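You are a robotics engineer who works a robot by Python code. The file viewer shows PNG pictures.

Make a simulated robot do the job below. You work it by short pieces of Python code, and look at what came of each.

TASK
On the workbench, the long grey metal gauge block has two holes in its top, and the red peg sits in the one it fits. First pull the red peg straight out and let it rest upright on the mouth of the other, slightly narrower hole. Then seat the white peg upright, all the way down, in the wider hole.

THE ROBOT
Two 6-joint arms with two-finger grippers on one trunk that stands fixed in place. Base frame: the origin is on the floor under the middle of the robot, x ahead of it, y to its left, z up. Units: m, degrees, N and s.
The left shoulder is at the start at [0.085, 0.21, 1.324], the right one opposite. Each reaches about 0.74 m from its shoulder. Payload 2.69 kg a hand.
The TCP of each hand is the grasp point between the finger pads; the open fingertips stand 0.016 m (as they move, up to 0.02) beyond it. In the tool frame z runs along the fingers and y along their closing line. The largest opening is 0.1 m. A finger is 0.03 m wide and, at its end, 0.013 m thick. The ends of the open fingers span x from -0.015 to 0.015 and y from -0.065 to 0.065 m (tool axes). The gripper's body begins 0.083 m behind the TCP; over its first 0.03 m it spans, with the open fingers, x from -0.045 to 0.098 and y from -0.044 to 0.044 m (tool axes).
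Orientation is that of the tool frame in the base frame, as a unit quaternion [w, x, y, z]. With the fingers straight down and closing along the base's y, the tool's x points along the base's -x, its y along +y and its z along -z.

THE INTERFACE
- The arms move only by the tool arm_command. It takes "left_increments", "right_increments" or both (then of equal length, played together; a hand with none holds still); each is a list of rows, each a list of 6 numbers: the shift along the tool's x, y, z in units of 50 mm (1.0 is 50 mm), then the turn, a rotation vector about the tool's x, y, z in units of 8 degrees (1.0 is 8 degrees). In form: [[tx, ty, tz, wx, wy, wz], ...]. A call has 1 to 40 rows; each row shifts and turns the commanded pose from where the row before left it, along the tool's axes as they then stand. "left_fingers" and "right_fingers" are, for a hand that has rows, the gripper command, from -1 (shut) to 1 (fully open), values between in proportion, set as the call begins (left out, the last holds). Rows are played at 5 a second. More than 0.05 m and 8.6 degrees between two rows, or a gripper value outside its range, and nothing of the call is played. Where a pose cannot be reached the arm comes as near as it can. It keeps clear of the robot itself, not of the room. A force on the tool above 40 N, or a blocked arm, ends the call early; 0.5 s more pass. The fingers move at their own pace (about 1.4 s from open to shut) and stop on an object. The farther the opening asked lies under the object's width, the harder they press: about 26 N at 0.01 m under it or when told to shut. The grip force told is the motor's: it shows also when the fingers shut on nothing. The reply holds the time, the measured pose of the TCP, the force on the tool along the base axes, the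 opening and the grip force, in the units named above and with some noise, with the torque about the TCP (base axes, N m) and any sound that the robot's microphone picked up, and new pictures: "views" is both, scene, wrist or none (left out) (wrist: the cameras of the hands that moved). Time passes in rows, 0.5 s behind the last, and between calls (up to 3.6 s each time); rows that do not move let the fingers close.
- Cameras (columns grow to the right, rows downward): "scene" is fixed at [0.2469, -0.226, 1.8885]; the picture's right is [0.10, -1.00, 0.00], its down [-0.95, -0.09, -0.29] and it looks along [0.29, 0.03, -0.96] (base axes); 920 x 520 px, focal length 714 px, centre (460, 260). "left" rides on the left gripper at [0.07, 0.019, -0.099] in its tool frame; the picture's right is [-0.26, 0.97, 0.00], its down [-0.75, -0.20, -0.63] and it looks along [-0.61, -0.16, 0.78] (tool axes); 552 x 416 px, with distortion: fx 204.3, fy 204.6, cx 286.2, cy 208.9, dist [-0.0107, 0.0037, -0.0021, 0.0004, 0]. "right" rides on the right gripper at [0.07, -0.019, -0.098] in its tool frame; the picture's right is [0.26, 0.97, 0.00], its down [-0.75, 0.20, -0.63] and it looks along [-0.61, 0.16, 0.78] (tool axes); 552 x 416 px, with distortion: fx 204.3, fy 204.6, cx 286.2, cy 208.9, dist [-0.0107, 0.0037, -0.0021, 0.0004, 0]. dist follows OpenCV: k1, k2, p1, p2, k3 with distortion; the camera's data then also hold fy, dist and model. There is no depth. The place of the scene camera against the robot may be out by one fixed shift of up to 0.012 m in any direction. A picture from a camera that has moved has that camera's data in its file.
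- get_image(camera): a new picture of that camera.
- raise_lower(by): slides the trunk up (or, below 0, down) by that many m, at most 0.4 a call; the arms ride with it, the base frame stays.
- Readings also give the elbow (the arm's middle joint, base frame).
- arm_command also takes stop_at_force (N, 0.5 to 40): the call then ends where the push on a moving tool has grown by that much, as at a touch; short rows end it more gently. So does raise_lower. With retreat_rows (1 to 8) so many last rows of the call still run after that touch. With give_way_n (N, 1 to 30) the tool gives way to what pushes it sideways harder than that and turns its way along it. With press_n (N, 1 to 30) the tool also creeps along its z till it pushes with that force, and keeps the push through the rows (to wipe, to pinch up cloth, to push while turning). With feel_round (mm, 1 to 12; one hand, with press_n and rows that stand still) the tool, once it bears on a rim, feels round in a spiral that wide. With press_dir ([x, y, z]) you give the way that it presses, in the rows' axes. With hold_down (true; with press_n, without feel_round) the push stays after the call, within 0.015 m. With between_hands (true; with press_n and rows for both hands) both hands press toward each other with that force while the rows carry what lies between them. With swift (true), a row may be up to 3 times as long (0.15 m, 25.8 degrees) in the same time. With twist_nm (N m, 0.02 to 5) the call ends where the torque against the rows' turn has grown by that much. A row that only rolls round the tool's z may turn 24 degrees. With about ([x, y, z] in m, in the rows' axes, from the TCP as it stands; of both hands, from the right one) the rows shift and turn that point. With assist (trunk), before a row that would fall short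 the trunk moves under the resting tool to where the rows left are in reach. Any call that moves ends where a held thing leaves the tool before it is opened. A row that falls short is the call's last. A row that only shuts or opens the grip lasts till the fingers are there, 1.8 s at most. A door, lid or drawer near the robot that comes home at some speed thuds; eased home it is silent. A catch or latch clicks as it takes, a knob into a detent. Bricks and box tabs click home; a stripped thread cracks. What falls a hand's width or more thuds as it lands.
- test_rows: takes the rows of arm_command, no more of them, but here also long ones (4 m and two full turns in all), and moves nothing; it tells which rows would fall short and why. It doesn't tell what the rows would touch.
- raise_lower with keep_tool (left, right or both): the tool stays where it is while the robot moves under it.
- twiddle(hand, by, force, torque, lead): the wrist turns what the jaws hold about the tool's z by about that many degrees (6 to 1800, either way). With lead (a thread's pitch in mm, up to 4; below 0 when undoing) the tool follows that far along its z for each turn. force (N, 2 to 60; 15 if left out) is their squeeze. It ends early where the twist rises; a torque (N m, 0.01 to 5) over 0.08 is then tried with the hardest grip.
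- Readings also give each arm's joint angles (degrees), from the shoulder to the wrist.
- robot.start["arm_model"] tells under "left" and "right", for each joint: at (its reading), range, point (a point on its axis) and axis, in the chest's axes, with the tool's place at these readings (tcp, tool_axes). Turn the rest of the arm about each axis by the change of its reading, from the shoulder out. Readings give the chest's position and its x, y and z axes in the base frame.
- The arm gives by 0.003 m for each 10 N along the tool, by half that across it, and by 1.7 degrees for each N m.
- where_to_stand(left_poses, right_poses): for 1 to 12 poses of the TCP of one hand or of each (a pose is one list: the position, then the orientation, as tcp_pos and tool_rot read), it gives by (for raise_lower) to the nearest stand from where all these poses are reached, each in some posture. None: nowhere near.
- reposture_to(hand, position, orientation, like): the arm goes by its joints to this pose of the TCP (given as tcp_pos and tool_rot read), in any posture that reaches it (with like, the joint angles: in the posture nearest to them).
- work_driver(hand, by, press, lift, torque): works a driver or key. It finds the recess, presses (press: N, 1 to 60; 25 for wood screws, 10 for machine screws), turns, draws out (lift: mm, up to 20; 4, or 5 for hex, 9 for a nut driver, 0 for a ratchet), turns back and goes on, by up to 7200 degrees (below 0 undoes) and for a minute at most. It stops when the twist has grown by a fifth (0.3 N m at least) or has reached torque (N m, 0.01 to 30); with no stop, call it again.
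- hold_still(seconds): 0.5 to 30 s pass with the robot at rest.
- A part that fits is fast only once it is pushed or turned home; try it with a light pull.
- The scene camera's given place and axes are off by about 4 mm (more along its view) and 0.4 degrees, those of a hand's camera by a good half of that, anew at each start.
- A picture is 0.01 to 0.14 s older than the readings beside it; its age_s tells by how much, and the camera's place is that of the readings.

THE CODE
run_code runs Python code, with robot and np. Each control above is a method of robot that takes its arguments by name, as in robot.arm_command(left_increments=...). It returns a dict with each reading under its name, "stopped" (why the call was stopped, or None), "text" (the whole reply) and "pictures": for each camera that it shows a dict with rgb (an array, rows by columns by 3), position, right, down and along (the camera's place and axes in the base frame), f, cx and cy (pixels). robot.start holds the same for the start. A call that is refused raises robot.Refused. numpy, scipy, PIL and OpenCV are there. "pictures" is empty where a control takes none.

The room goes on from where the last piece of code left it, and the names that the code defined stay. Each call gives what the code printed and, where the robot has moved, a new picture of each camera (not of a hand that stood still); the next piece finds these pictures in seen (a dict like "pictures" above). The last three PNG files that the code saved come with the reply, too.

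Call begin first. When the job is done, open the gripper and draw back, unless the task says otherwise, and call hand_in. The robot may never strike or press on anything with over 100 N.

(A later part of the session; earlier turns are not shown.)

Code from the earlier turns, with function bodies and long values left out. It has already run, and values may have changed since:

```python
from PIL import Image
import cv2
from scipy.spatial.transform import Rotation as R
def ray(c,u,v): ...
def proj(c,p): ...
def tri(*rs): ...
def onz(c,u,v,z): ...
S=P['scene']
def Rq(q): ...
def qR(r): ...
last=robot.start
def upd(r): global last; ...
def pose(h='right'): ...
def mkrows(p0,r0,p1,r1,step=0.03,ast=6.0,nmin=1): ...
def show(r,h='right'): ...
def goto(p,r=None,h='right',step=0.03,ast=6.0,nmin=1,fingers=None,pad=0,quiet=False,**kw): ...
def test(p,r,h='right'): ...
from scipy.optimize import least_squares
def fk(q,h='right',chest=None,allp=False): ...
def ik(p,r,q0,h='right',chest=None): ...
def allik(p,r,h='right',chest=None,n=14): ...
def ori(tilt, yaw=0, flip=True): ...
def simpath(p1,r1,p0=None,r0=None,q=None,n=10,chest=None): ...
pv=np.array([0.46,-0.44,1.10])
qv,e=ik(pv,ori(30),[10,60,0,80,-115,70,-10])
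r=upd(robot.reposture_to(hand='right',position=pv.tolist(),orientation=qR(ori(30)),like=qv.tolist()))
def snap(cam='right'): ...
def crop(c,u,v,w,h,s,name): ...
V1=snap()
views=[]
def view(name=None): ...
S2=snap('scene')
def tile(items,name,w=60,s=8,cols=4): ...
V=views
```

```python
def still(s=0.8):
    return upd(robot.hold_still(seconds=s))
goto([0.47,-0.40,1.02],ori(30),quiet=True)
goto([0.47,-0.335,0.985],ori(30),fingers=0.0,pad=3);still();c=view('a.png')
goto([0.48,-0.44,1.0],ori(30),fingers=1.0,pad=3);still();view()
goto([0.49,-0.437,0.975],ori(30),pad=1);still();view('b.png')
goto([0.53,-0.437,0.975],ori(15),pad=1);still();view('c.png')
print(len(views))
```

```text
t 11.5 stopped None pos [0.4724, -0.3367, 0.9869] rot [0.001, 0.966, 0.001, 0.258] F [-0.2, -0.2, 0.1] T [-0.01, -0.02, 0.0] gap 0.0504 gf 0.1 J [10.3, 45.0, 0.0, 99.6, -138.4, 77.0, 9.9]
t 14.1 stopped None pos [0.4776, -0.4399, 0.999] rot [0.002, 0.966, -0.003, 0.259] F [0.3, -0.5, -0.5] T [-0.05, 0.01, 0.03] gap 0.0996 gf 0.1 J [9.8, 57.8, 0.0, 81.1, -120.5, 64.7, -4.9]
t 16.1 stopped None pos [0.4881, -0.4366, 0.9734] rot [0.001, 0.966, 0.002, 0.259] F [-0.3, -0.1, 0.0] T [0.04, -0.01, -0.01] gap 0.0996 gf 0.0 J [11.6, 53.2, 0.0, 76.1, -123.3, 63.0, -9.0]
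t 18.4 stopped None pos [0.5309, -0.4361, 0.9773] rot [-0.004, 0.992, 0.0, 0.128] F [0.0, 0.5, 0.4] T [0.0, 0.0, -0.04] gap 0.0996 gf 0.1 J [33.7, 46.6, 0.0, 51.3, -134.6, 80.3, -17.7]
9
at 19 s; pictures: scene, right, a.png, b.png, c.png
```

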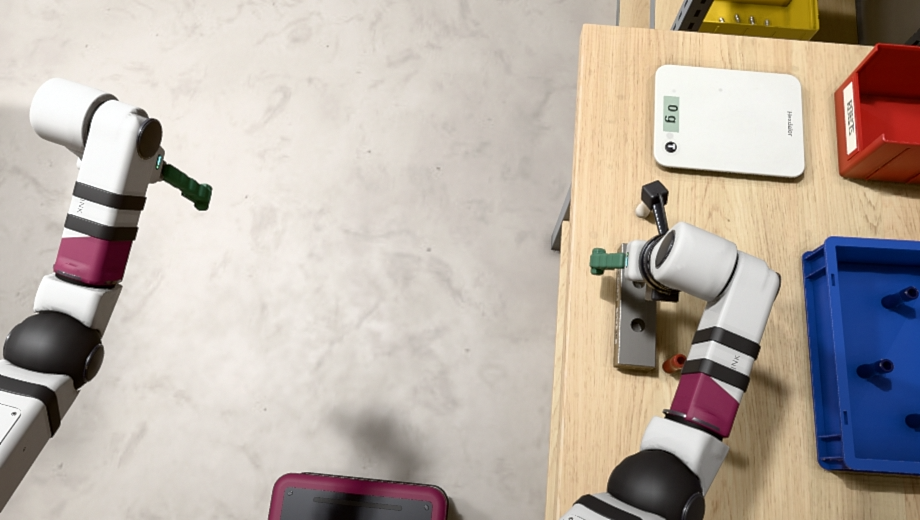

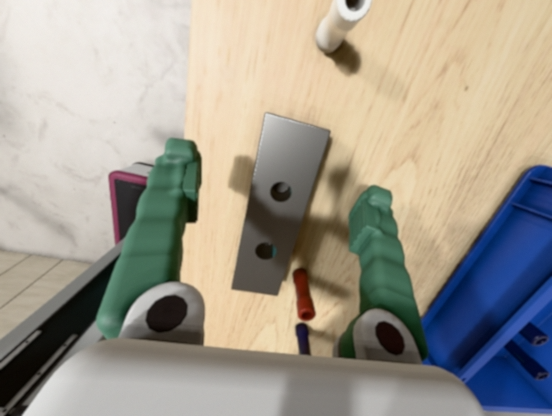

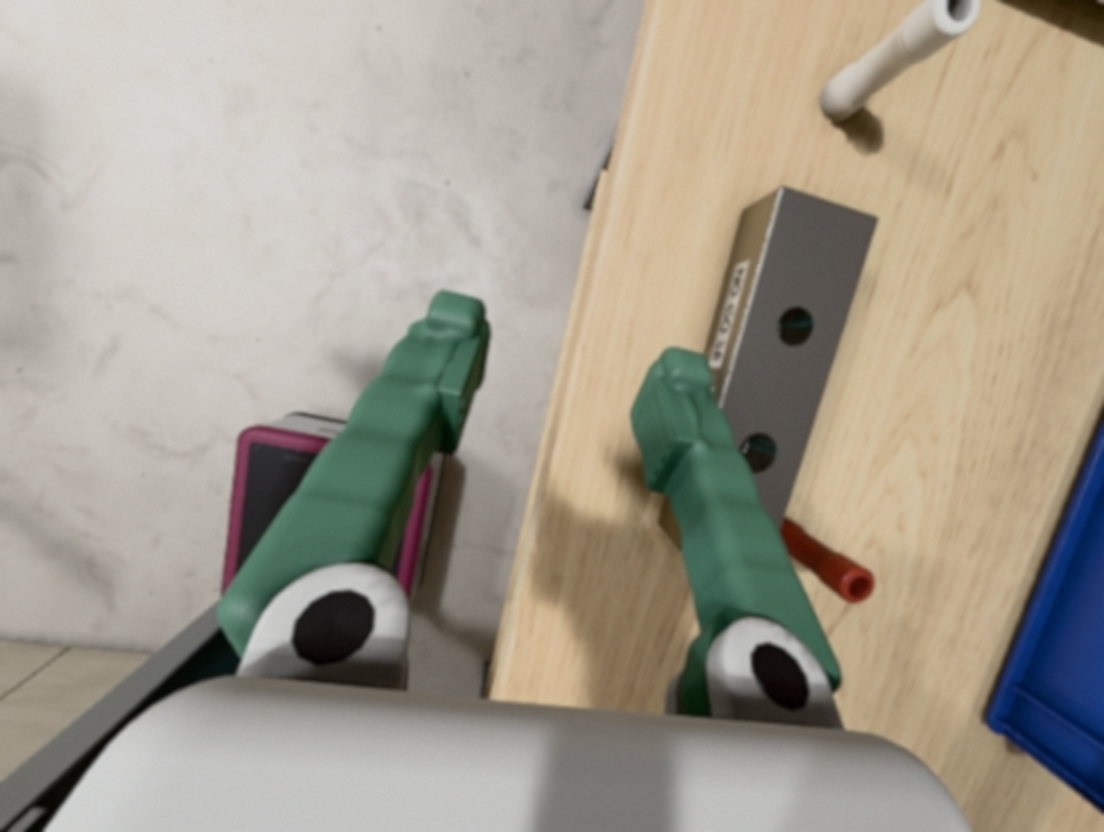

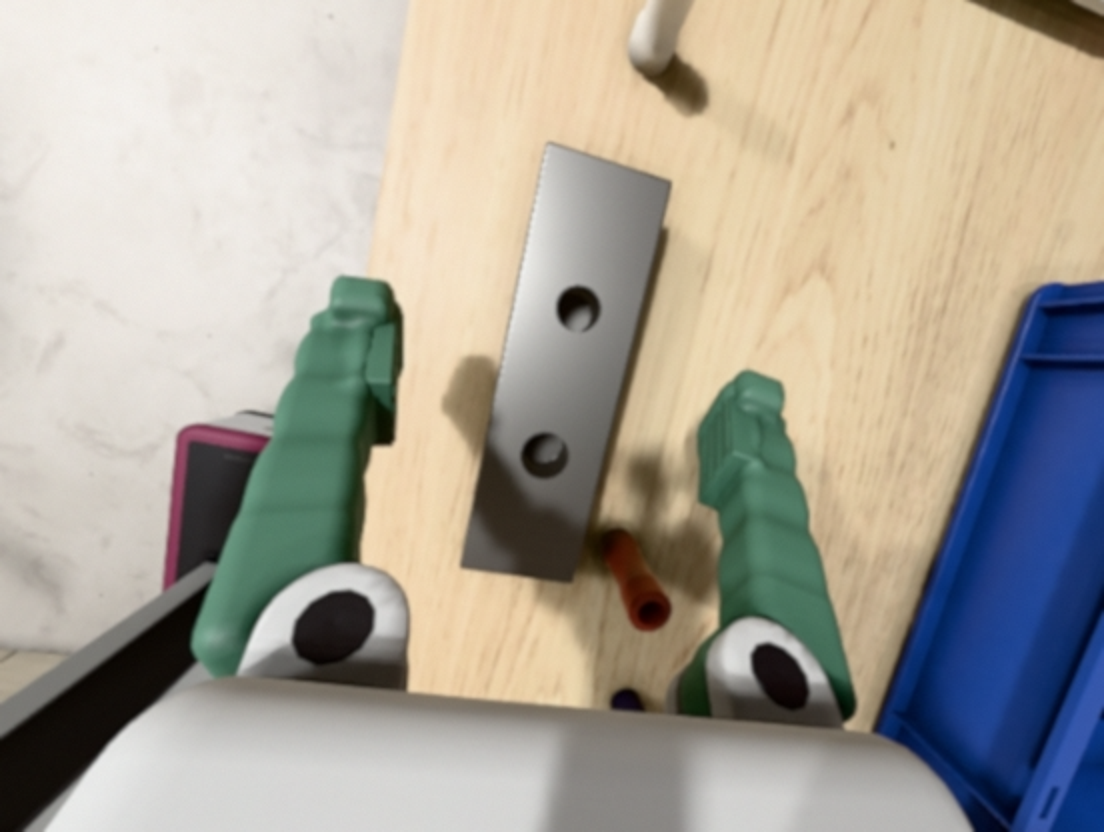

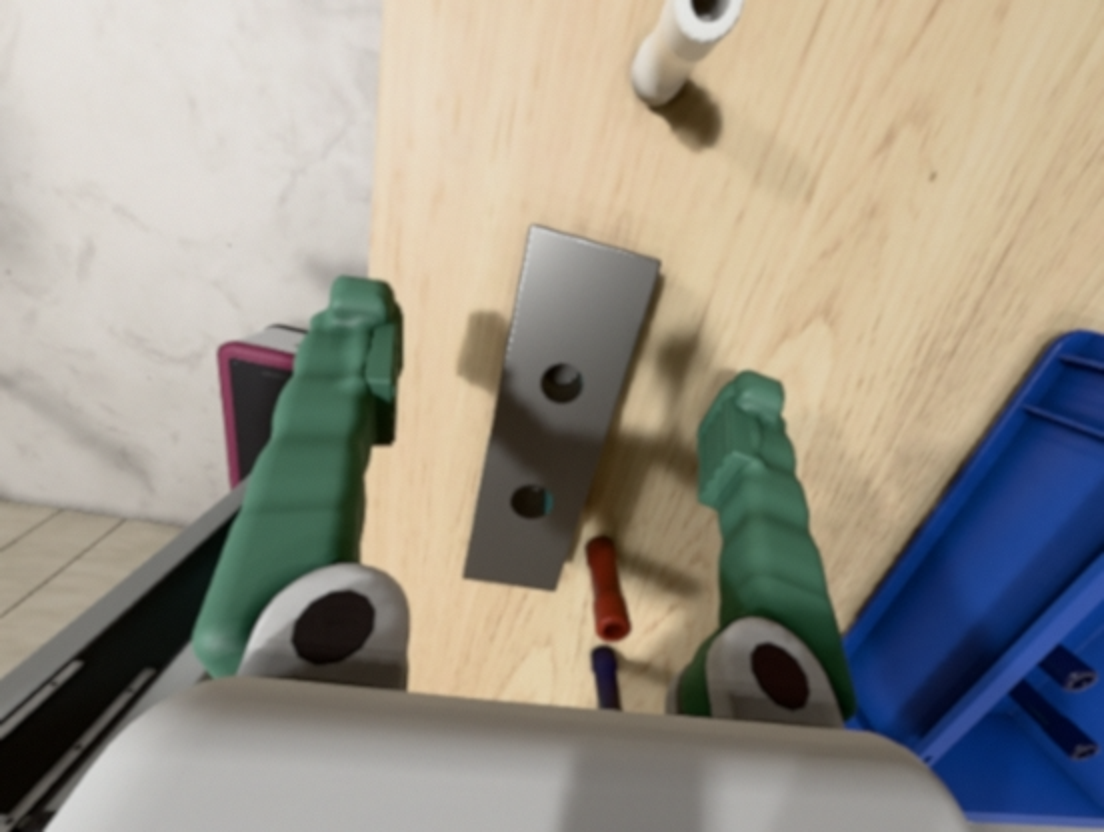

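```python
def warp(c,o,ex,ey,nx,ny):
    ii,jj=np.meshgrid(np.arange(nx),np.arange(ny))
    pts=np.array(o)+ii[...,None]*np.array(ex)+jj[...,None]*np.array(ey)
    uv=proj(c,pts.reshape(-1,3)).reshape(ny,nx,2).astype(np.float32)
    return cv2.remap(c['rgb'],uv[...,0],uv[...,1],cv2.INTER_CUBIC)
Image.fromarray(np.vstack([warp(V[5],[0.59,-0.4105,0.94],[-.0002,0,0],[0,0,-.0002],1000,250),warp(S,[0.60,-0.419,0.94],[-.0002,0,0],[0,0,-.0002],1000,250)])).save('a.png')
ims=[warp(V[i],[0.39,-0.40,0.9335],[.00025,0,0],[0,-.00025,0],800,300) for i in (1,2,3,5,6,7,8,0)]
Image.fromarray(np.vstack([np.hstack(ims[i:i+2]) for i in (0,2,4,6)])).save('b.png')
```

```text
at 19 s; pictures: a.png, b.png
```

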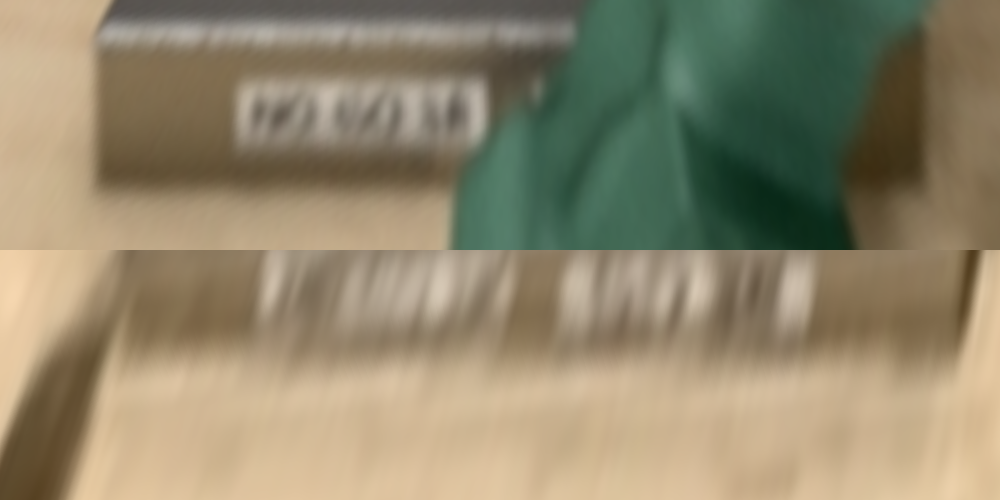

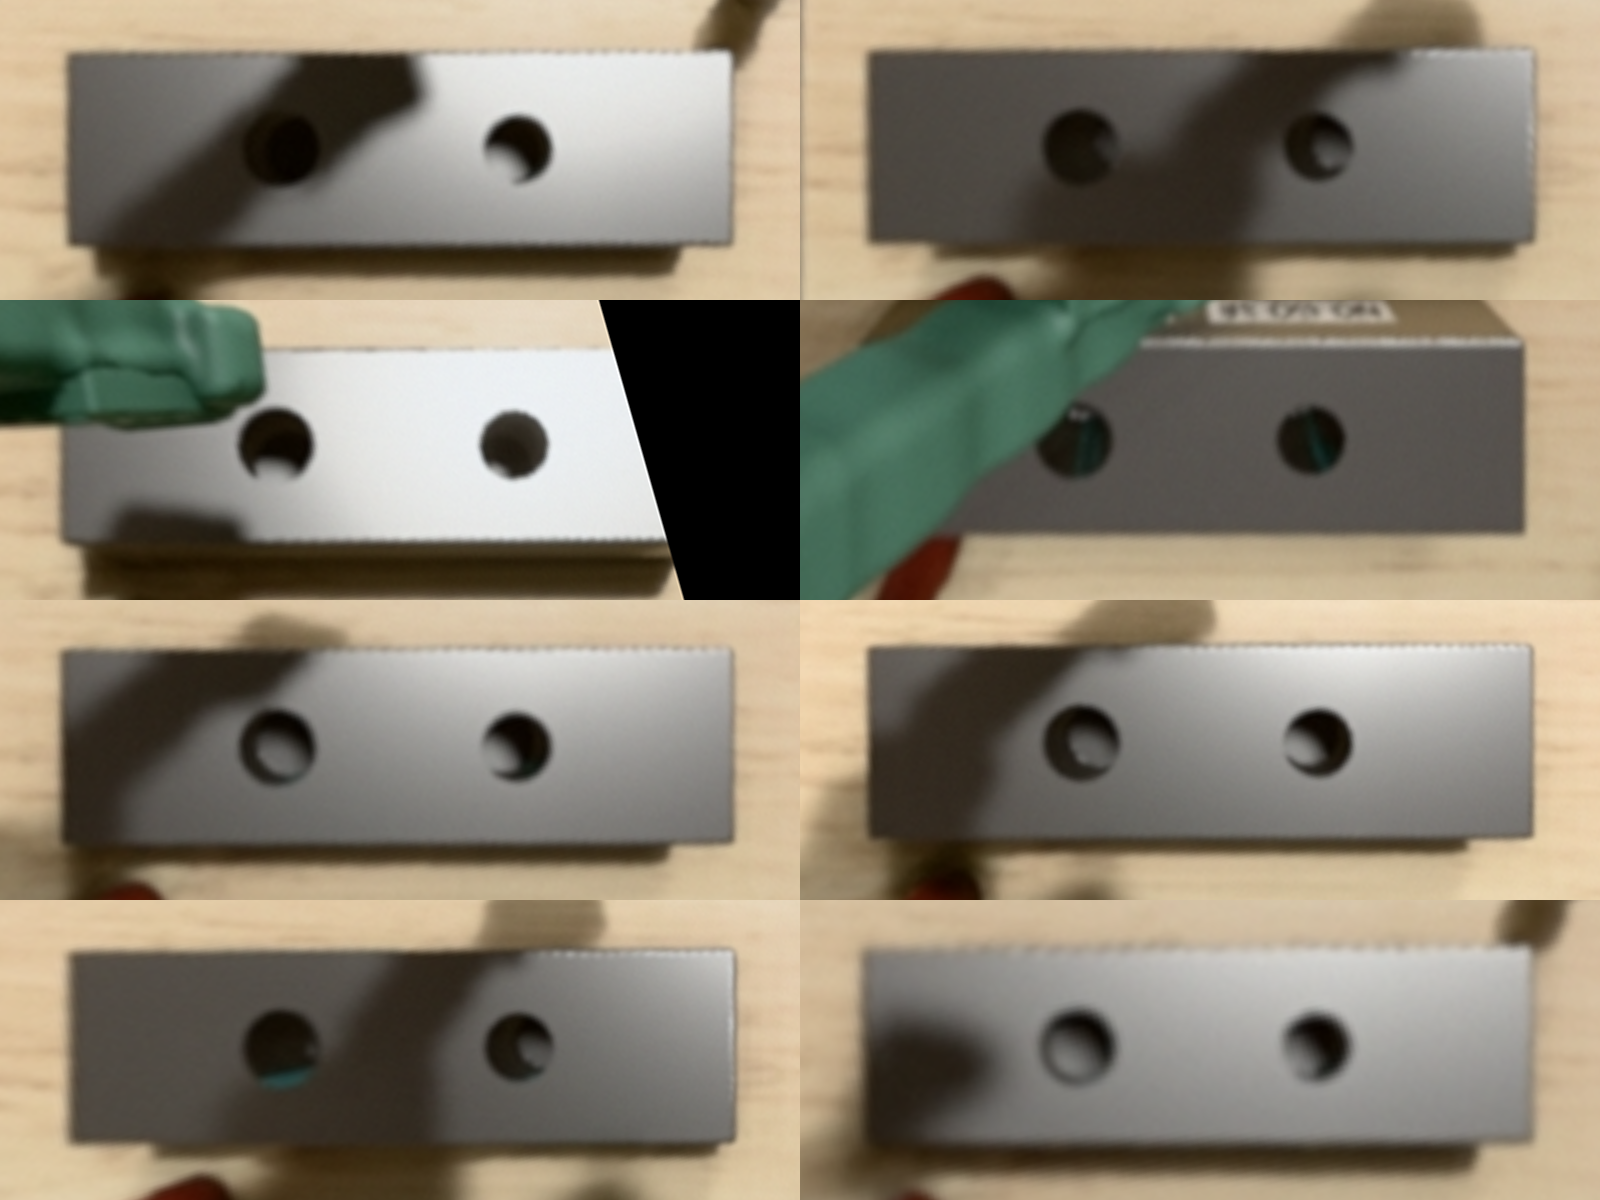

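```python
from scipy.ndimage import map_coordinates, gaussian_filter
def camcorr(c,m,n=None):
    # m: mount error (3 shift, 3 turn in camera axes); n: extra per-view
    Rm=np.stack([c['right'],c['down'],c['along']],1)
    U,_,Vt=np.linalg.svd(Rm);Rm=U@Vt
    d=np.array(m,float)+(0 if n is None else np.array(n))
    R2=Rm@R.from_rotvec(d[3:]).as_matrix()
    o=dict(c);o['position']=np.array(c['position'])+Rm@d[:3]
    o['right'],o['down'],o['along']=R2[:,0],R2[:,1],R2[:,2]
    return o
# block: cx,cy,z,yaw,L,W,xn,xf,rn,rf,yh
B=np.array([0.4897,-0.4368,0.9335,0.0,0.166,0.048,-0.03,0.03,0.0095,0.0086,0.0])
def blockpts(B):
    L,W=B[4]/2,B[5]/2;pts=[];nr=[];lab=[]
    for t in np.linspace(-.94,.94,30):
        pts+= [[t*L,W],[t*L,-W]];nr+=[[0,1],[0,-1]];lab+=[0,1]
    for t in np.linspace(-.85,.85,12):
        pts+= [[L,t*W],[-L,t*W]];nr+=[[1,0],[-1,0]];lab+=[2,3]
    for a in np.linspace(0,2*np.pi,28,endpoint=False):
        n=np.array([np.cos(a),np.sin(a)])
        pts+=[[B[6],B[10]]+B[8]*n,[B[7],B[10]]+B[9]*n];nr+=[n,n];lab+=[4,5]
    Rz=R.from_euler('z',B[3]).as_matrix()
    pts=np.c_[np.array(pts),np.zeros(len(pts))]@Rz.T+B[:3]
    nr=np.c_[np.array(nr),np.zeros(len(nr))]@Rz.T
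    return pts,nr,np.array(lab)
def badmask(rgb):
    f=rgb.astype(float)
    g=(f[...,1]>f[...,0]*1.25+4)|((f[...,0]>f[...,1]*1.9)&(f[...,0]>45))
    g=cv2.dilate(g.astype(np.uint8),np.ones((9,9),np.uint8))>0
    g[338:]=True;g[:4]=True;g[:,:4]=True;g[:,-4:]=True
    return g
def edges(c,pts,nr,rng=3.0,mask=None,sign=None,thr=4):
    uv=proj(c,pts);tg=np.cross([0,0,1.],nr)
    t2=proj(c,pts+tg*1e-4)-uv;t2/=np.linalg.norm(t2,axis=1)[:,None]
    n2=np.c_[t2[:,1],-t2[:,0]]
    n2*=np.sign(((proj(c,pts+nr*1e-4)-uv)*n2).sum(1))[:,None]
    return search(c,uv,n2,rng,mask,sign,thr)
def search(c,uv,n2,rng=3.0,mask=None,sign=None,thr=4):
    g=gaussian_filter(c['rgb'].astype(float),(0.5,0.5,0))
    ss=np.arange(-rng-.5,rng+.51,.1)
    xy=uv[:,None]+ss[None,:,None]*n2[:,None]
    pr=np.stack([map_coordinates(g[...,k],[xy[...,1]-PO,xy[...,0]-PO],order=3,mode='nearest') for k in range(3)],-1)
    d=(pr[:,10:]-pr[:,:-10]);mag=np.linalg.norm(d,axis=2)/1.73
    if sign is not None: mag=np.where((sign[:,None]*d.sum(2)>0)|(sign[:,None]==0),mag,0)
    k=mag.argmax(1);s=ss[5:-5][k];m=mag.max(1)
    e=uv+s[:,None]*n2
    H,W=g.shape[:2]
    ok=(m>thr)&(k>0)&(k<mag.shape[1]-1)&(e[:,0]>2)&(e[:,0]<W-3)&(e[:,1]>2)&(e[:,1]<H-3)
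    if mask is not None:
        ok&=~mask[np.clip(e[:,1].astype(int),0,H-1),np.clip(e[:,0].astype(int),0,W-1)]
    return e,n2,ok
PO=0.0
def bundle(vs,B,M,N=None,iters=3,fixB=False,fixM=False,rng0=3.5):
    if N is None:N=np.zeros((len(vs),6))
    for it in range(iters):
        obs=[]
        pts,nr,lab=blockpts(B)
        for c,n in zip(vs,N):
            obs.append(edges(camcorr(c,M,n),pts,nr,rng0 if it==0 else 1.8,badmask(c['rgb'])|c.get('mask',False),np.where(lab>=4,1,0)))
        B0=B.copy();M0=M.copy()
        def f(x):
            Bx=B0 if fixB else x[:11];Mx=M0 if fixM else x[11:17];Nx=x[17:].reshape(-1,6);pts=blockpts(Bx)[0];out=[]
            for c,n,(e,n2,ok) in zip(vs,Nx,obs):
                r=((proj(camcorr(c,Mx,n),pts)-e)*n2).sum(1)[ok]/0.4
                out.append(np.sign(r)*np.sqrt(np.log1p(r*r)))
            out+=[Mx[:3]/.0025,Mx[3:]/.004,(Nx[:,:3]/.0004).ravel(),(Nx[:,3:]/.002).ravel(),(x[:11]-B0)*1,(x[11:17]-M0)*1]
            return np.concatenate(out)
        s=least_squares(f,np.r_[B,M,N.ravel()],x_scale=1e-3,max_nfev=15)
        B,M,N=s.x[:11],s.x[11:17],s.x[17:].reshape(-1,6)
    return B,M,N,s.cost/len(s.fun)
import time;t=time.time()
B,M,N,cst=bundle(V[1:],B,np.zeros(6))
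print(time.time()-t,cst);print('B',B*1000);print('M',M[:3]*1000,np.degrees(M[3:]));print(np.c_[N[:,:3]*1000,np.degrees(N[:,3:])])
```

```text
9.652788639068604 0.17811385772031965
B [ 490.2536 -436.4231  934.3548    0.4597  167.6862   47.9769  -30.2079   29.3034    9.4248    8.4608   -0.1773]
M [-0.0476  0.3591 -1.309 ] [0.166  0.1245 0.0374]
[[-0.444   0.1916 -0.1903  0.0174 -0.0907 -0.142 ]
 [-0.0978  0.1123  0.2486 -0.0974 -0.0431  0.0055]
 [ 0.2191 -0.1258  0.2134  0.0561 -0.0171  0.1129]
 [ 0.5323 -0.1922 -0.2797  0.0983 -0.0071  0.1883]
 [-0.1921 -0.2808 -1.0214  0.1247  0.1834 -0.1461]
 [-0.21   -0.3843  1.1849  0.0372 -0.0358 -0.006 ]
 [ 0.4132  0.3936 -0.2925 -0.0531  0.1187 -0.0129]
 [-0.2212  0.2944  0.1038 -0.1418 -0.0773  0.0096]]
at 19 s; pictures: none, as the robot has not moved
```

```python
C={i+1:camcorr(c,M,n) for i,(c,n) in enumerate(zip(V[1:],N))};C[0]=camcorr(V[0],M)
rt,e=tri(ray(C[1],292.2,286.8),ray(C[3],258,214.8),ray(C[5],428,292),ray(C[7],325,305),ray(C[8],306.5,315));print(rt,e)
wt,e=tri(ray(C[2],312.3,101.5),ray(C[5],478,4),ray(C[8],354,1));print(wt,e)
wt0,e=tri(ray(C[0],248.5,59.5),ray(C[1],205,18.3));print(wt0,e)
def side(c,p,z0=0.89,z1=0.985,w=0.02,res=0.0002):
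    d=np.array([p[0],p[1],0])-np.array([c['position'][0],c['position'][1],0]);d/=np.linalg.norm(d)
    ex=np.array([d[1],-d[0],0])
    return warp(c,np.array([p[0],p[1],z1])-ex*w,ex*res,[0,0,-res],int(round(2*w/res)),int(round((z1-z0)/res)))
im=np.hstack([side(C[5],rt),side(C[8],rt),side(C[7],rt),side(C[2],rt),side(C[5],wt),side(C[8],wt),side(C[2],wt),side(C[1],wt0)])
for z in np.arange(0.89,0.985,0.01):
    y=int(round((0.985-z)/0.0002));cv2.line(im,(0,y),(12,y),(0,0,255),1);cv2.putText(im,'%.2f'%z,(14,y+4),0,.4,(0,0,255))
Image.fromarray(im).save('a.png')
ims=[warp(C[i],[rt[0]-.02,rt[1]+.02,rt[2]],[.0002,0,0],[0,-.0002,0],200,200) for i in (1,3,4,5,6,7,8)]+[warp(C[2],[wt[0]-.02,wt[1]+.02,wt[2]],[.0002,0,0],[0,-.0002,0],200,200)]
im=np.hstack(ims)
for i in range(8):cv2.circle(im,(100+200*i,100),45,(0,255,255),1)
Image.fromarray(im).save('b.png')
```

```text
[ 0.4139 -0.4872  0.9586] [0.0004842039720275383, 0.0007499349323640314, 0.0006467898223313766, 9.576806322476935e-05, 0.0008860864202204244]
[ 0.6302 -0.4417  0.9629] [0.0021228045417768238, 0.00047533751630676405, 0.0024555952907963354]
[ 0.5927 -0.3845  0.9606] [0.000333823218393214, 0.0003338232183933078]
at 19 s; pictures: a.png, b.png
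```

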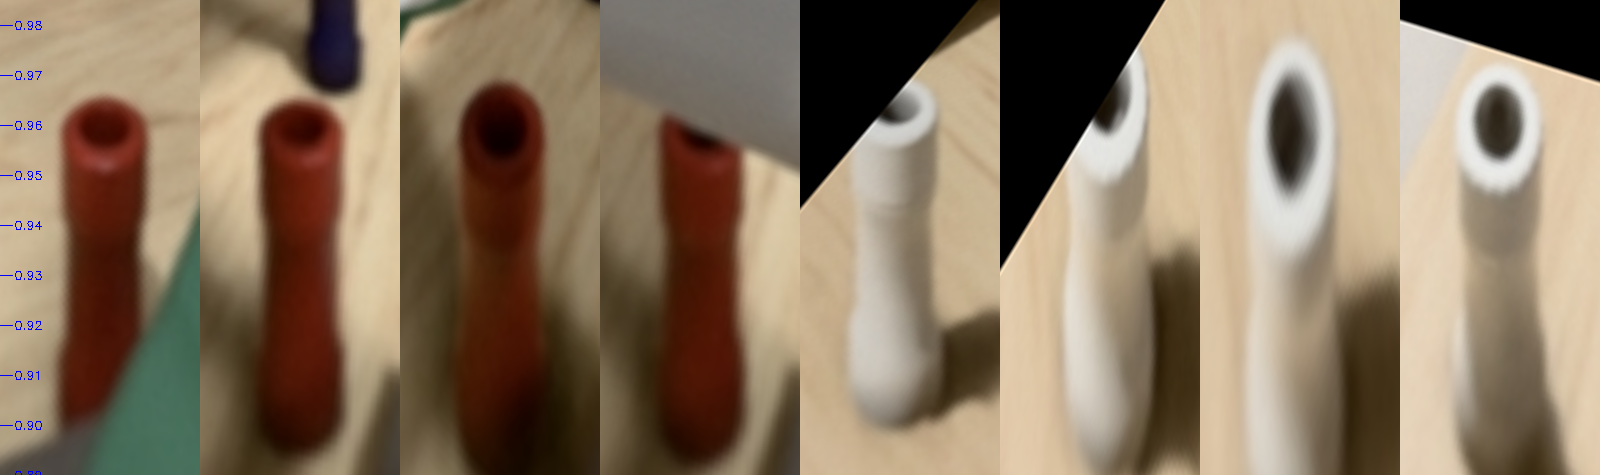

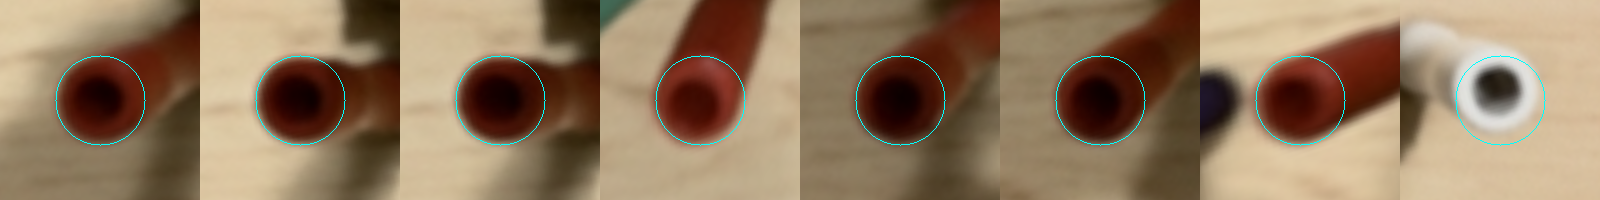

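```python
for dz in (0,-0.04):
  ch=np.array([0,0,1.3166+dz])
  for yaw in (-90,90):
    for p in ([0.414,-0.487,0.95],[0.414,-0.487,1.02],[0.5195,-0.4366,1.02],[0.5195,-0.4366,0.98]):
      q,e=ik(np.array(p),ori(0,yaw),[30,50,0,50,-130,90,-20-yaw],chest=ch)
      print(dz,yaw,p,np.round(q),round(e,3))
for dz in (0,-0.04,-0.1):
  ch=np.array([0,0,1.3166+dz])
  for tilt in (20,25,30):
    for p in ([0.63,-0.442,0.952],[0.63,-0.442,1.03],[0.46,-0.4366,0.96],[0.46,-0.4366,1.03]):
      q,e=ik(np.array(p),ori(tilt,-25),[30,50,0,50,-130,90,-20],chest=ch)
      print(dz,tilt,p,np.round(q),round(e,3))
```

```text
0 -90 [0.414, -0.487, 0.95] [  20.   55.    0.   58. -129.   90.   70.] 0.0
0 -90 [0.414, -0.487, 1.02] [  22.   62.    0.   65. -123.   98.   75.] 0.0
0 -90 [0.5195, -0.4366, 1.02] [  46.   47.    0.   40. -144.   97.   69.] 0.0
0 -90 [0.5195, -0.4366, 0.98] [  46.   44.    0.   33. -146.   90.   67.] 0.0
0 90 [0.414, -0.487, 0.95] [  20.   55.    0.   58. -129.   90. -110.] 0.0
0 90 [0.414, -0.487, 1.02] [  22.   62.    0.   65. -123.   98. -105.] 0.0
0 90 [0.5195, -0.4366, 1.02] [  46.   47.    0.   40. -144.   97. -111.] 0.0
0 90 [0.5195, -0.4366, 0.98] [  46.   44.    0.   33. -146.   90. -113.] 0.0
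-0.04 -90 [0.414, -0.487, 0.95] [  21.   59.    0.   63. -125.   95.   73.] 0.0
-0.04 -90 [0.414, -0.487, 1.02] [  24.   66.    0.   68. -119.  103.   77.] 0.0
-0.04 -90 [0.5195, -0.4366, 1.02] [  48.   49.    0.   44. -143.  103.   71.] 0.0
-0.04 -90 [0.5195, -0.4366, 0.98] [  46.   47.    0.   40. -144.   97.   69.] 0.0
-0.04 90 [0.414, -0.487, 0.95] [  21.   59.    0.   63. -125.   95. -107.] 0.0
-0.04 90 [0.414, -0.487, 1.02] [  24.   66.    0.   68. -119.  103. -103.] 0.0
-0.04 90 [0.5195, -0.4366, 1.02] [  49.   49.    0.   44. -143.  103. -109.] 0.0
-0.04 90 [0.5195, -0.4366, 0.98] [  46.   47.    0.   40. -144.   97. -111.] 0.0
0 20 [0.63, -0.442, 0.952] [  58.   37.    0.    5. -150.   49.   -4.] 2.013
0 20 [0.63, -0.442, 1.03] [  66.   41.    0.    6. -153.   60.   -3.] 0.336
0 20 [0.46, -0.4366, 0.96] [  14.   51.    0.   81. -138.   79.   22.] 0.0
0 20 [0.46, -0.4366, 1.03] [  17.   59.    0.   88. -131.   87.   27.] 0.0
0 25 [0.63, -0.442, 0.952] [  57.   37.    0.    5. -150.   45.   -4.] 0.998
0 25 [0.63, -0.442, 1.03] [  55.   41.    0.   28. -152.   66.    4.] 0.0
0 25 [0.46, -0.4366, 0.96] [  11.   51.    0.   85. -140.   74.   25.] 0.0
0 25 [0.46, -0.4366, 1.03] [  14.   60.    0.   92. -132.   83.   30.] 0.0
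0 30 [0.63, -0.442, 0.952] [  56.   36.    0.    5. -149.   40.   -4.] 0.037
0 30 [0.63, -0.442, 1.03] [  48.   41.    0.   40. -152.   66.    8.] 0.0
0 30 [0.46, -0.4366, 0.96] [   7.   51.    0.   89. -143.   70.   28.] 0.0
0 30 [0.46, -0.4366, 1.03] [  11.   60.    0.   96. -135.   78.   34.] 0.0
-0.04 20 [0.63, -0.442, 0.952] [  62.   39.    0.    5. -152.   55.   -4.] 1.033
-0.04 20 [0.63, -0.442, 1.03] [  65.   43.    0.   16. -154.   71.   -0.] 0.0
-0.04 20 [0.46, -0.4366, 0.96] [  15.   55.    0.   85. -134.   84.   25.] 0.0
-0.04 20 [0.46, -0.4366, 1.03] [  20.   63.    0.   90. -126.   92.   29.] 0.0
-0.04 25 [0.63, -0.442, 0.952] [  59.   39.    0.   11. -152.   54.   -2.] 0.0
-0.04 25 [0.63, -0.442, 1.03] [  56.   43.    0.   35. -152.   74.    6.] 0.0
-0.04 25 [0.46, -0.4366, 0.96] [  12.   56.    0.   90. -136.   79.   28.] 0.0
-0.04 25 [0.46, -0.4366, 1.03] [  17.   64.    0.   94. -128.   87.   32.] 0.0
-0.04 30 [0.63, -0.442, 0.952] [  49.   39.    0.   31. -152.   58.    6.] 0.0
-0.04 30 [0.63, -0.442, 1.03] [  50.   44.    0.   45. -151.   73.   10.] 0.0
-0.04 30 [0.46, -0.4366, 0.96] [   9.   56.    0.   94. -138.   75.   31.] 0.0
-0.04 30 [0.46, -0.4366, 1.03] [  13.   66.    0.   99. -130.   82.   36.] 0.0
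-0.1 20 [0.63, -0.442, 0.952] [  68.   42.    0.    6. -154.   64.   -3.] 0.032
-0.1 20 [0.63, -0.442, 1.03] [  68.   45.    0.   24. -154.   81.    1.] 0.0
-0.1 20 [0.46, -0.4366, 0.96] [  19.   62.    0.   89. -127.   90.   29.] 0.0
-0.1 20 [0.46, -0.4366, 1.03] [  26.   68.    0.   91. -121.   98.   31.] 0.0
-0.1 25 [0.63, -0.442, 0.952] [  55.   42.    0.   32. -152.   71.    5.] 0.0
-0.1 25 [0.63, -0.442, 1.03] [  60.   46.    0.   39. -152.   83.    6.] 0.0
-0.1 25 [0.46, -0.4366, 0.96] [  16.   63.    0.   94. -129.   86.   32.] 0.0
-0.1 25 [0.46, -0.4366, 1.03] [  22.   71.    0.   95. -121.   92.   34.] 0.0
-0.1 30 [0.63, -0.442, 0.952] [  49.   43.    0.   43. -152.   70.    9.] 0.0
-0.1 30 [0.63, -0.442, 1.03] [  54.   47.    0.   49. -151.   82.   10.] 0.0
-0.1 30 [0.46, -0.4366, 0.96] [  12.   64.    0.   98. -131.   81.   35.] 0.0
-0.1 30 [0.46, -0.4366, 1.03] [  19.   73.    0.  100. -122.   87.   38.] 0.0
at 19 s; pictures: none, as the robot has not moved
```

```python
RA=ori(0,90)
goto([0.51,-0.44,1.04],ori(15),quiet=True)
goto([0.414,-0.487,1.04],RA,fingers=0.0,pad=1);still();view()
goto([0.414,-0.487,0.995],RA,pad=1);still();c=view('a.png');show(last)
```

```text
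t 24.0 stopped None pos [0.4144, -0.4881, 1.0416] rot [-0.001, 0.708, 0.706, 0.0] F [-0.5, 0.0, 0.1] T [0.04, -0.01, 0.02] gap 0.0502 gf 0.1 J [23.2, 63.8, 0.0, 66.7, -121.1, 101.1, -104.1]
t 26.0 stopped None pos [0.4116, -0.4858, 0.9967] rot [0.0, 0.708, 0.706, -0.001] F [0.1, 0.0, -0.7] T [-0.03, 0.0, 0.02] gap 0.0502 gf 0.0 J [20.5, 59.7, 0.0, 64.1, -124.3, 95.9, -106.0]
t 27.0 stopped None pos [0.4121, -0.4862, 0.9963] rot [0.0, 0.708, 0.706, -0.001] F [-0.3, -0.6, 0.5] T [-0.02, -0.02, 0.0] gap 0.0502 gf 0.1 J [20.6, 59.7, 0.0, 64.0, -124.4, 95.8, -106.1]
at 27 s; pictures: scene, right, a.png
```

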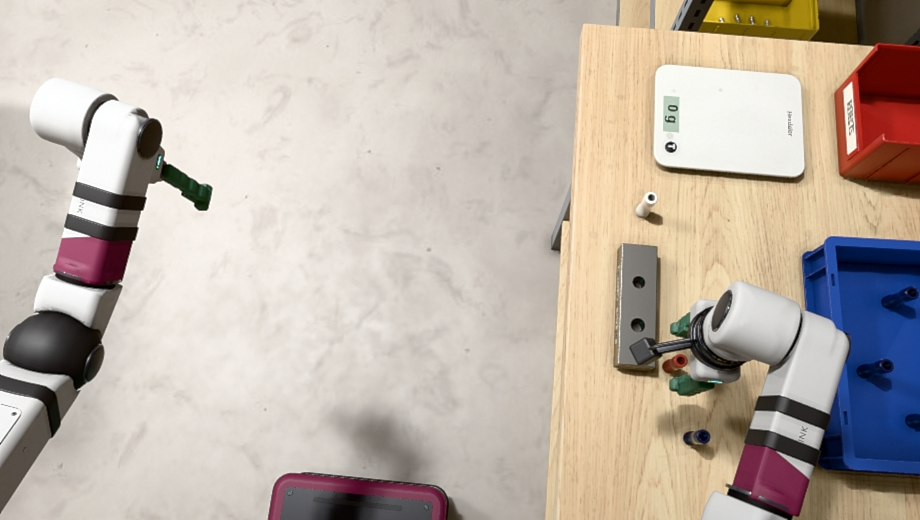

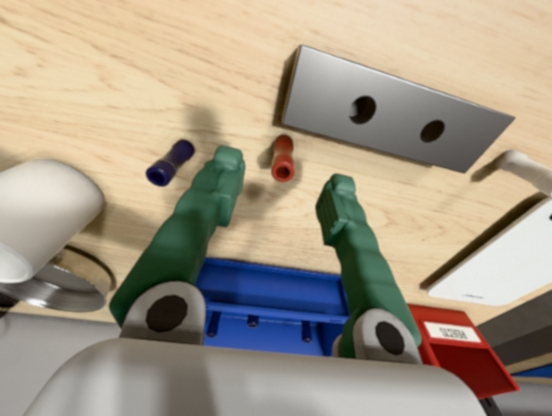

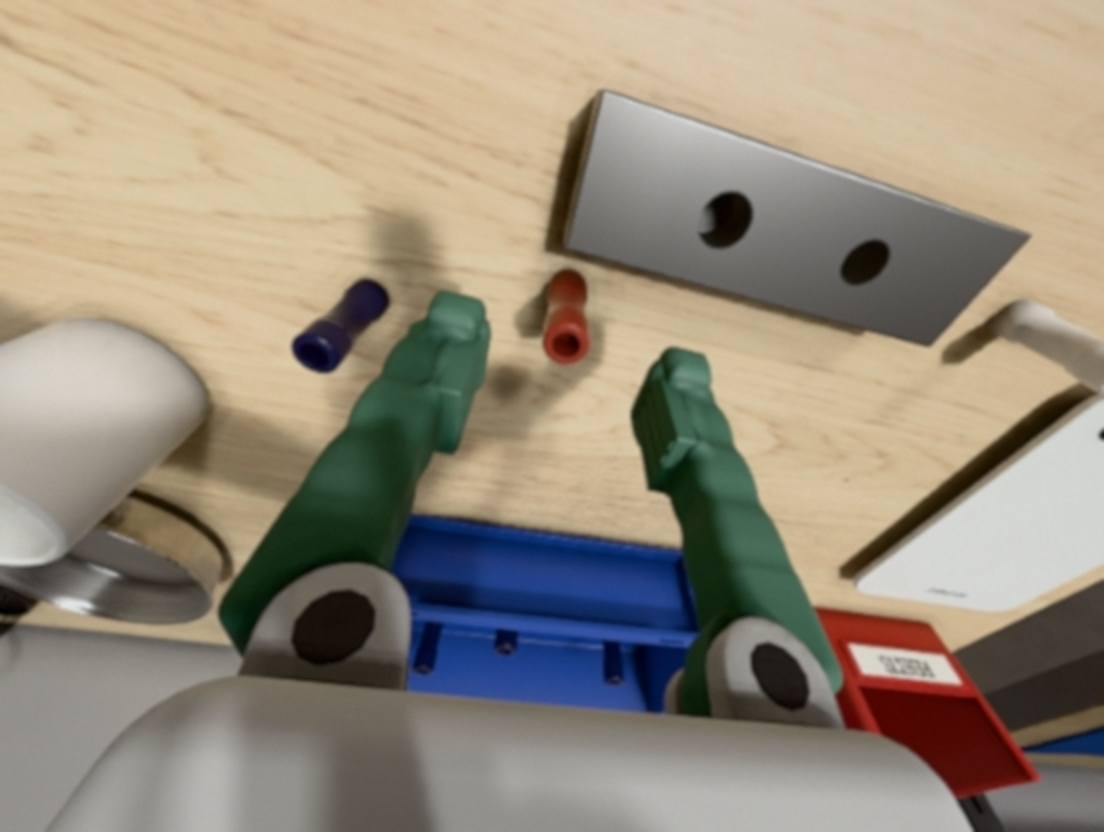

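```python
goto([0.4138,-0.4872,0.975],RA,pad=1,step=0.01);still();view()
goto([0.4138,-0.4872,0.957],RA,pad=1,step=0.01,stop_at_force=5);still();c=view();show(last)
B,M,N,cst=bundle(V[1:],B,M,np.r_[N,np.zeros((len(V)-1-len(N),6))])
print('B',B*1000);print('M',M[:3]*1000,np.degrees(M[3:]));print(np.c_[N[:,:3]*1000,np.degrees(N[:,3:])])
C={i+1:camcorr(c,M,n) for i,(c,n) in enumerate(zip(V[1:],N))}
tile([(V[i],*proj(C[i],[0.4139,-0.4872,0.935])[0]) for i in (9,10,11,12)],'a.png',w=90,s=5,cols=4)
ims=[warp(C[i],[rt[0]-.02,rt[1]+.02,rt[2]],[.0001,0,0],[0,-.0001,0],400,400) for i in (9,10,11,12)]
im=np.hstack(ims)
for i in range(4):cv2.circle(im,(200+400*i,200),85,(0,255,255),1);cv2.circle(im,(200+400*i,200),50,(0,255,255),1)
Image.fromarray(im).save('b.png')
```

```text
t 28.2 stopped None pos [0.4153, -0.4885, 0.974] rot [0.002, 0.706, 0.708, 0.002] F [0.0, 0.0, 0.2] T [-0.01, -0.01, 0.02] gap 0.0502 gf 0.1 J [20.6, 57.3, 0.0, 60.6, -126.4, 92.6, -108.7]
t 30.3 stopped None pos [0.4132, -0.4885, 0.9578] rot [-0.002, 0.705, 0.709, -0.001] F [-0.3, -0.2, 0.8] T [0.01, -0.02, -0.01] gap 0.0502 gf 0.0 J [20.1, 55.6, 0.0, 58.9, -127.9, 90.9, -109.7]
t 31.3 stopped None pos [0.4132, -0.4884, 0.958] rot [-0.002, 0.705, 0.709, -0.001] F [0.9, -0.1, 0.1] T [0.0, 0.01, 0.02] gap 0.0502 gf 0.1 J [20.1, 55.6, 0.0, 58.9, -127.9, 90.9, -109.6]
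B [ 489.5477 -439.0166  933.952     0.537   168.0964   48.2137  -30.2883   29.499     9.4723    8.4757   -0.1799]
M [ 2.8057  1.3627 -0.7263] [ 0.1611 -0.0204  0.0262]
[[-0.4169  0.2537 -0.3381  0.0019 -0.093  -0.154 ]
 [-0.1242  0.0825  0.1079 -0.0919 -0.0418  0.0031]
 [ 0.2881 -0.0021  0.1746  0.0408  0.0104  0.0807]
 [ 0.5919 -0.0652 -0.3128  0.0852  0.0168  0.1645]
 [-0.2565 -0.2727 -1.097   0.12    0.1942 -0.1495]
 [-0.2412 -0.2886  0.9888  0.0204 -0.0355 -0.0177]
 [ 0.3122  0.462  -0.3999 -0.0725  0.113  -0.0341]
 [-0.2717  0.2085  0.0816 -0.1299 -0.0821  0.0032]
 [ 0.6031 -0.4811  0.5224  0.0447  0.0825  0.0916]
 [-0.5931  0.2831 -0.147  -0.1089 -0.0801  0.0566]
 [ 0.2456  0.024   0.5146  0.0108 -0.074  -0.1323]
 [-0.0673 -0.1704 -0.1134  0.1195 -0.0155  0.0945]]
at 31 s; pictures: scene, right, a.png, b.png
```

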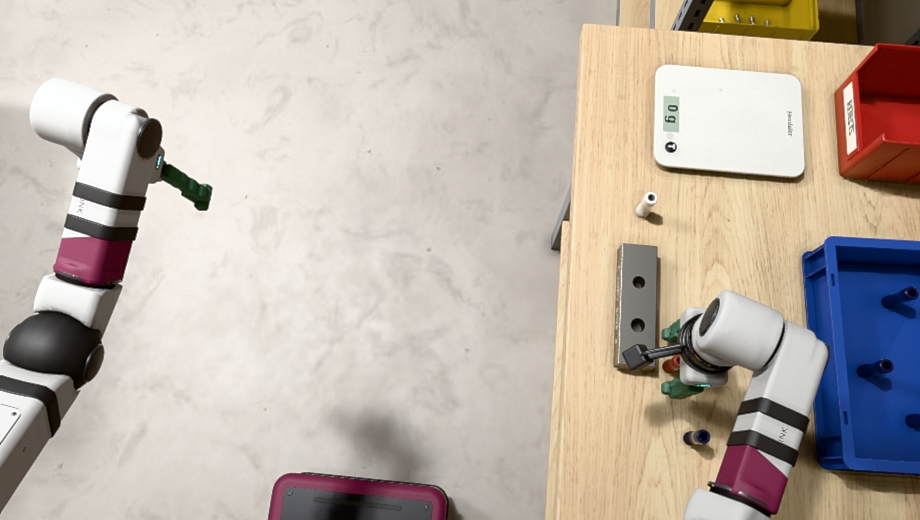

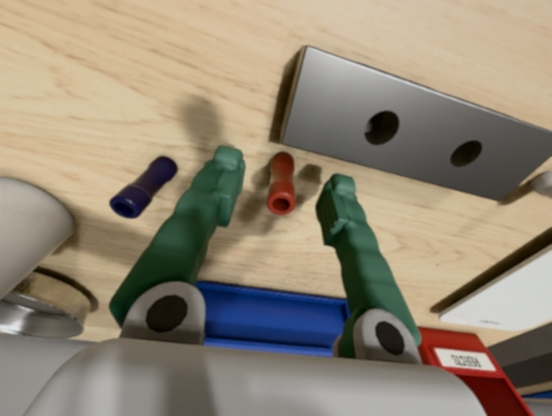

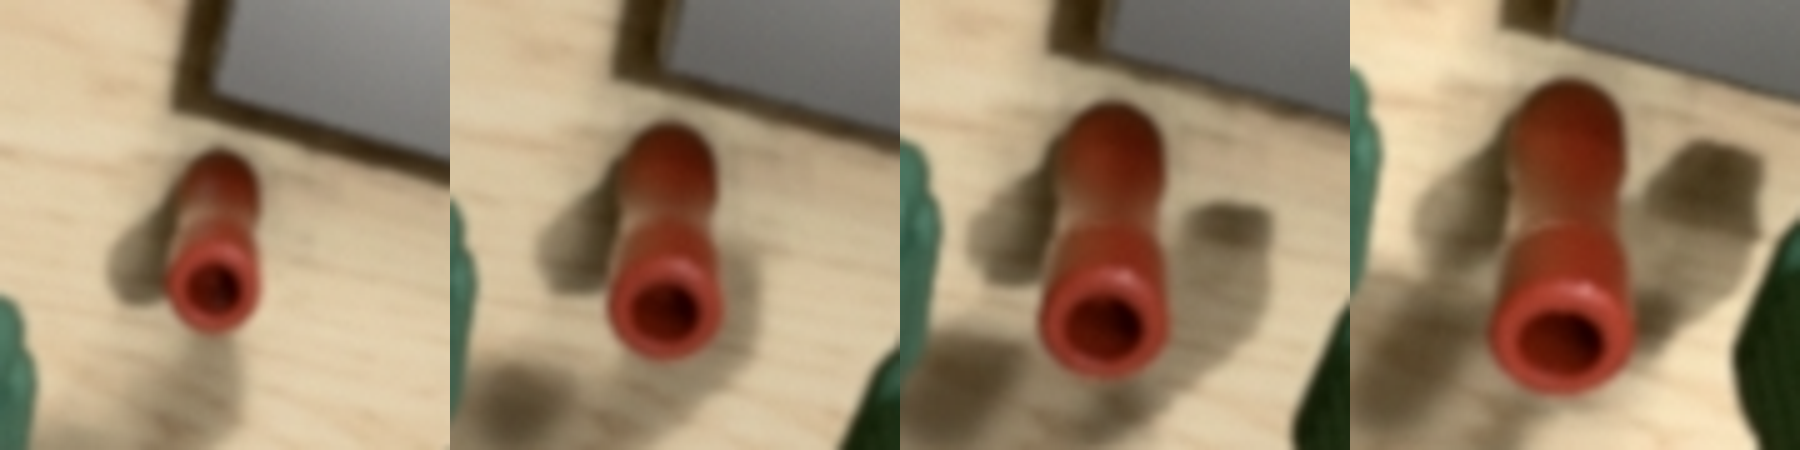

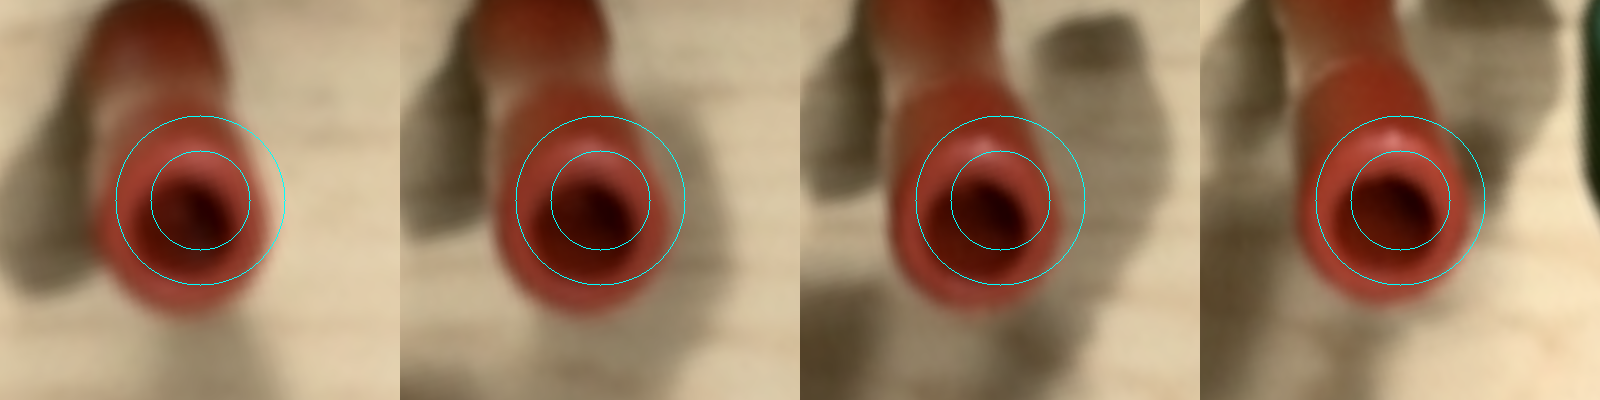

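```python
# peg: x,y,z(bottom),ax,ay,H,rhead,rfoot,rbore
def pegpts(G,cam):
    ax=np.array([G[3],G[4],1.]);ax/=np.linalg.norm(ax)
    b=np.array(G[:3]);H=G[5]
    d=np.array(cam)-b;d-=ax*(d@ax);D=np.linalg.norm(d);d/=D;s=np.cross(ax,d)
    pts=[];tg=[];nr=[];lab=[]
    def arc(h,r,angs,l):
        for a in np.radians(angs):
            n=np.cos(a)*d+np.sin(a)*s
            pts.append(b+ax*h+r*n);nr.append(n);tg.append(np.cross(ax,n));lab.append(l)
    def line(hs,r,l):
        a0=np.arccos(min(.99,r/D))
        for a in (a0,-a0):
            n=np.cos(a)*d+np.sin(a)*s
            for h in hs: pts.append(b+ax*h+r*n);nr.append(n);tg.append(ax);lab.append(l)
    arc(H,G[6],np.linspace(100,260,17),0)
    arc(H,G[8],np.linspace(0,360,20,endpoint=False),1)
    line(np.linspace(H-.013,H-.002,5),G[6],2)
    line(np.linspace(.003,.013,5),G[7],3)
    arc(0,G[7],np.linspace(-70,70,15),4)
    return np.array(pts),np.array(tg),np.array(nr),np.array(lab)
def gmask(rgb):
    f=rgb.astype(float)
    g=(f[...,1]>f[...,0]*1.25+4)
    g=cv2.dilate(g.astype(np.uint8),np.ones((7,7),np.uint8))>0
    g[338:]=True
    return g
def pegobs(c,G,rng,use=None):
    pts,tg,nr,lab=pegpts(G,c['position'])
    uv=proj(c,pts);t2=proj(c,pts+tg*1e-4)-uv;t2/=np.linalg.norm(t2,axis=1)[:,None]
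    n2=np.c_[t2[:,1],-t2[:,0]];n2*=np.sign(((proj(c,pts+nr*1e-4)-uv)*n2).sum(1))[:,None]
    e,n2,ok=search(c,uv,n2,rng,gmask(c['rgb']),np.where(lab==1,1,0),thr=3)
    if use is not None: ok&=np.isin(lab,use)
    return e,n2,ok
def pegfit(cs,G,sig,iters=3,rng0=3.0,use=None):
    G0=np.array(G,float);G=G0.copy();sig=np.array(sig)
    for it in range(iters):
        obs=[pegobs(c,G,rng0 if it==0 else 1.6,use) for c in cs]
        def f(x):
            out=[]
            for c,(e,n2,ok) in zip(cs,obs):
                r=((proj(c,pegpts(x,c['position'])[0])-e)*n2).sum(1)[ok]/0.4
                out.append(np.sign(r)*np.sqrt(np.log1p(r*r)))
            return np.concatenate(out+[(x-G0)/sig])
        s=least_squares(f,G,x_scale=np.minimum(sig,1e-3),max_nfev=30);G=s.x
    return G,s.cost/len(s.fun)
def overlay(c,ptsl,ctr,w=90,s=6):
    u,v=proj(c,ctr)[0];u0,v0=int(u-w//2),int(v-w//2)
    im=np.array(Image.fromarray(c['rgb']).crop((u0,v0,u0+w,v0+w)).resize((w*s,w*s),Image.BICUBIC))
    for pts,col in ptsl:
        for p in proj(c,pts):
            cv2.circle(im,(int(round((p[0]+.5-PO-u0)*s-.5)),int(round((p[1]+.5-PO-v0)*s-.5))),1,col,-1)
    return im
G=[0.4125,-0.4895,0.900,0,0,0.059,0.0085,0.009,0.005]
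ids=[1,3,5,6,7,8,9,10,11,12]
GR,cst=pegfit([C[i] for i in ids],G,[.003,.003,.004,1e-5,1e-5,.004,.001,.001,.001],iters=4)
print(GR*1000,cst)
for i in (9,10,11,12):
    print(i,pegfit([C[i]],GR,[.003,.003,1e-6,1e-5,1e-5,1e-6,1e-6,1e-6,1e-6])[0][:2]*1000)
ims=[overlay(C[i],[(pegpts(GR,C[i]['position'])[0],(0,255,255))],GR[:3]+[0,0,.033],s=5) for i in (5,7,8,10,11,12)]
Image.fromarray(np.vstack([np.hstack(ims[:3]),np.hstack(ims[3:])])).save('a.png')
```

```text
[ 412.2023 -490.231   901.9034    0.        0.       56.0272    8.2714    9.2434    4.9934] 0.28921289236035747
9 [ 412.2623 -490.4021]
10 [ 412.1408 -490.6256]
11 [ 411.3704 -490.5185]
12 [ 412.3092 -489.884 ]
at 31 s; pictures: a.png
```

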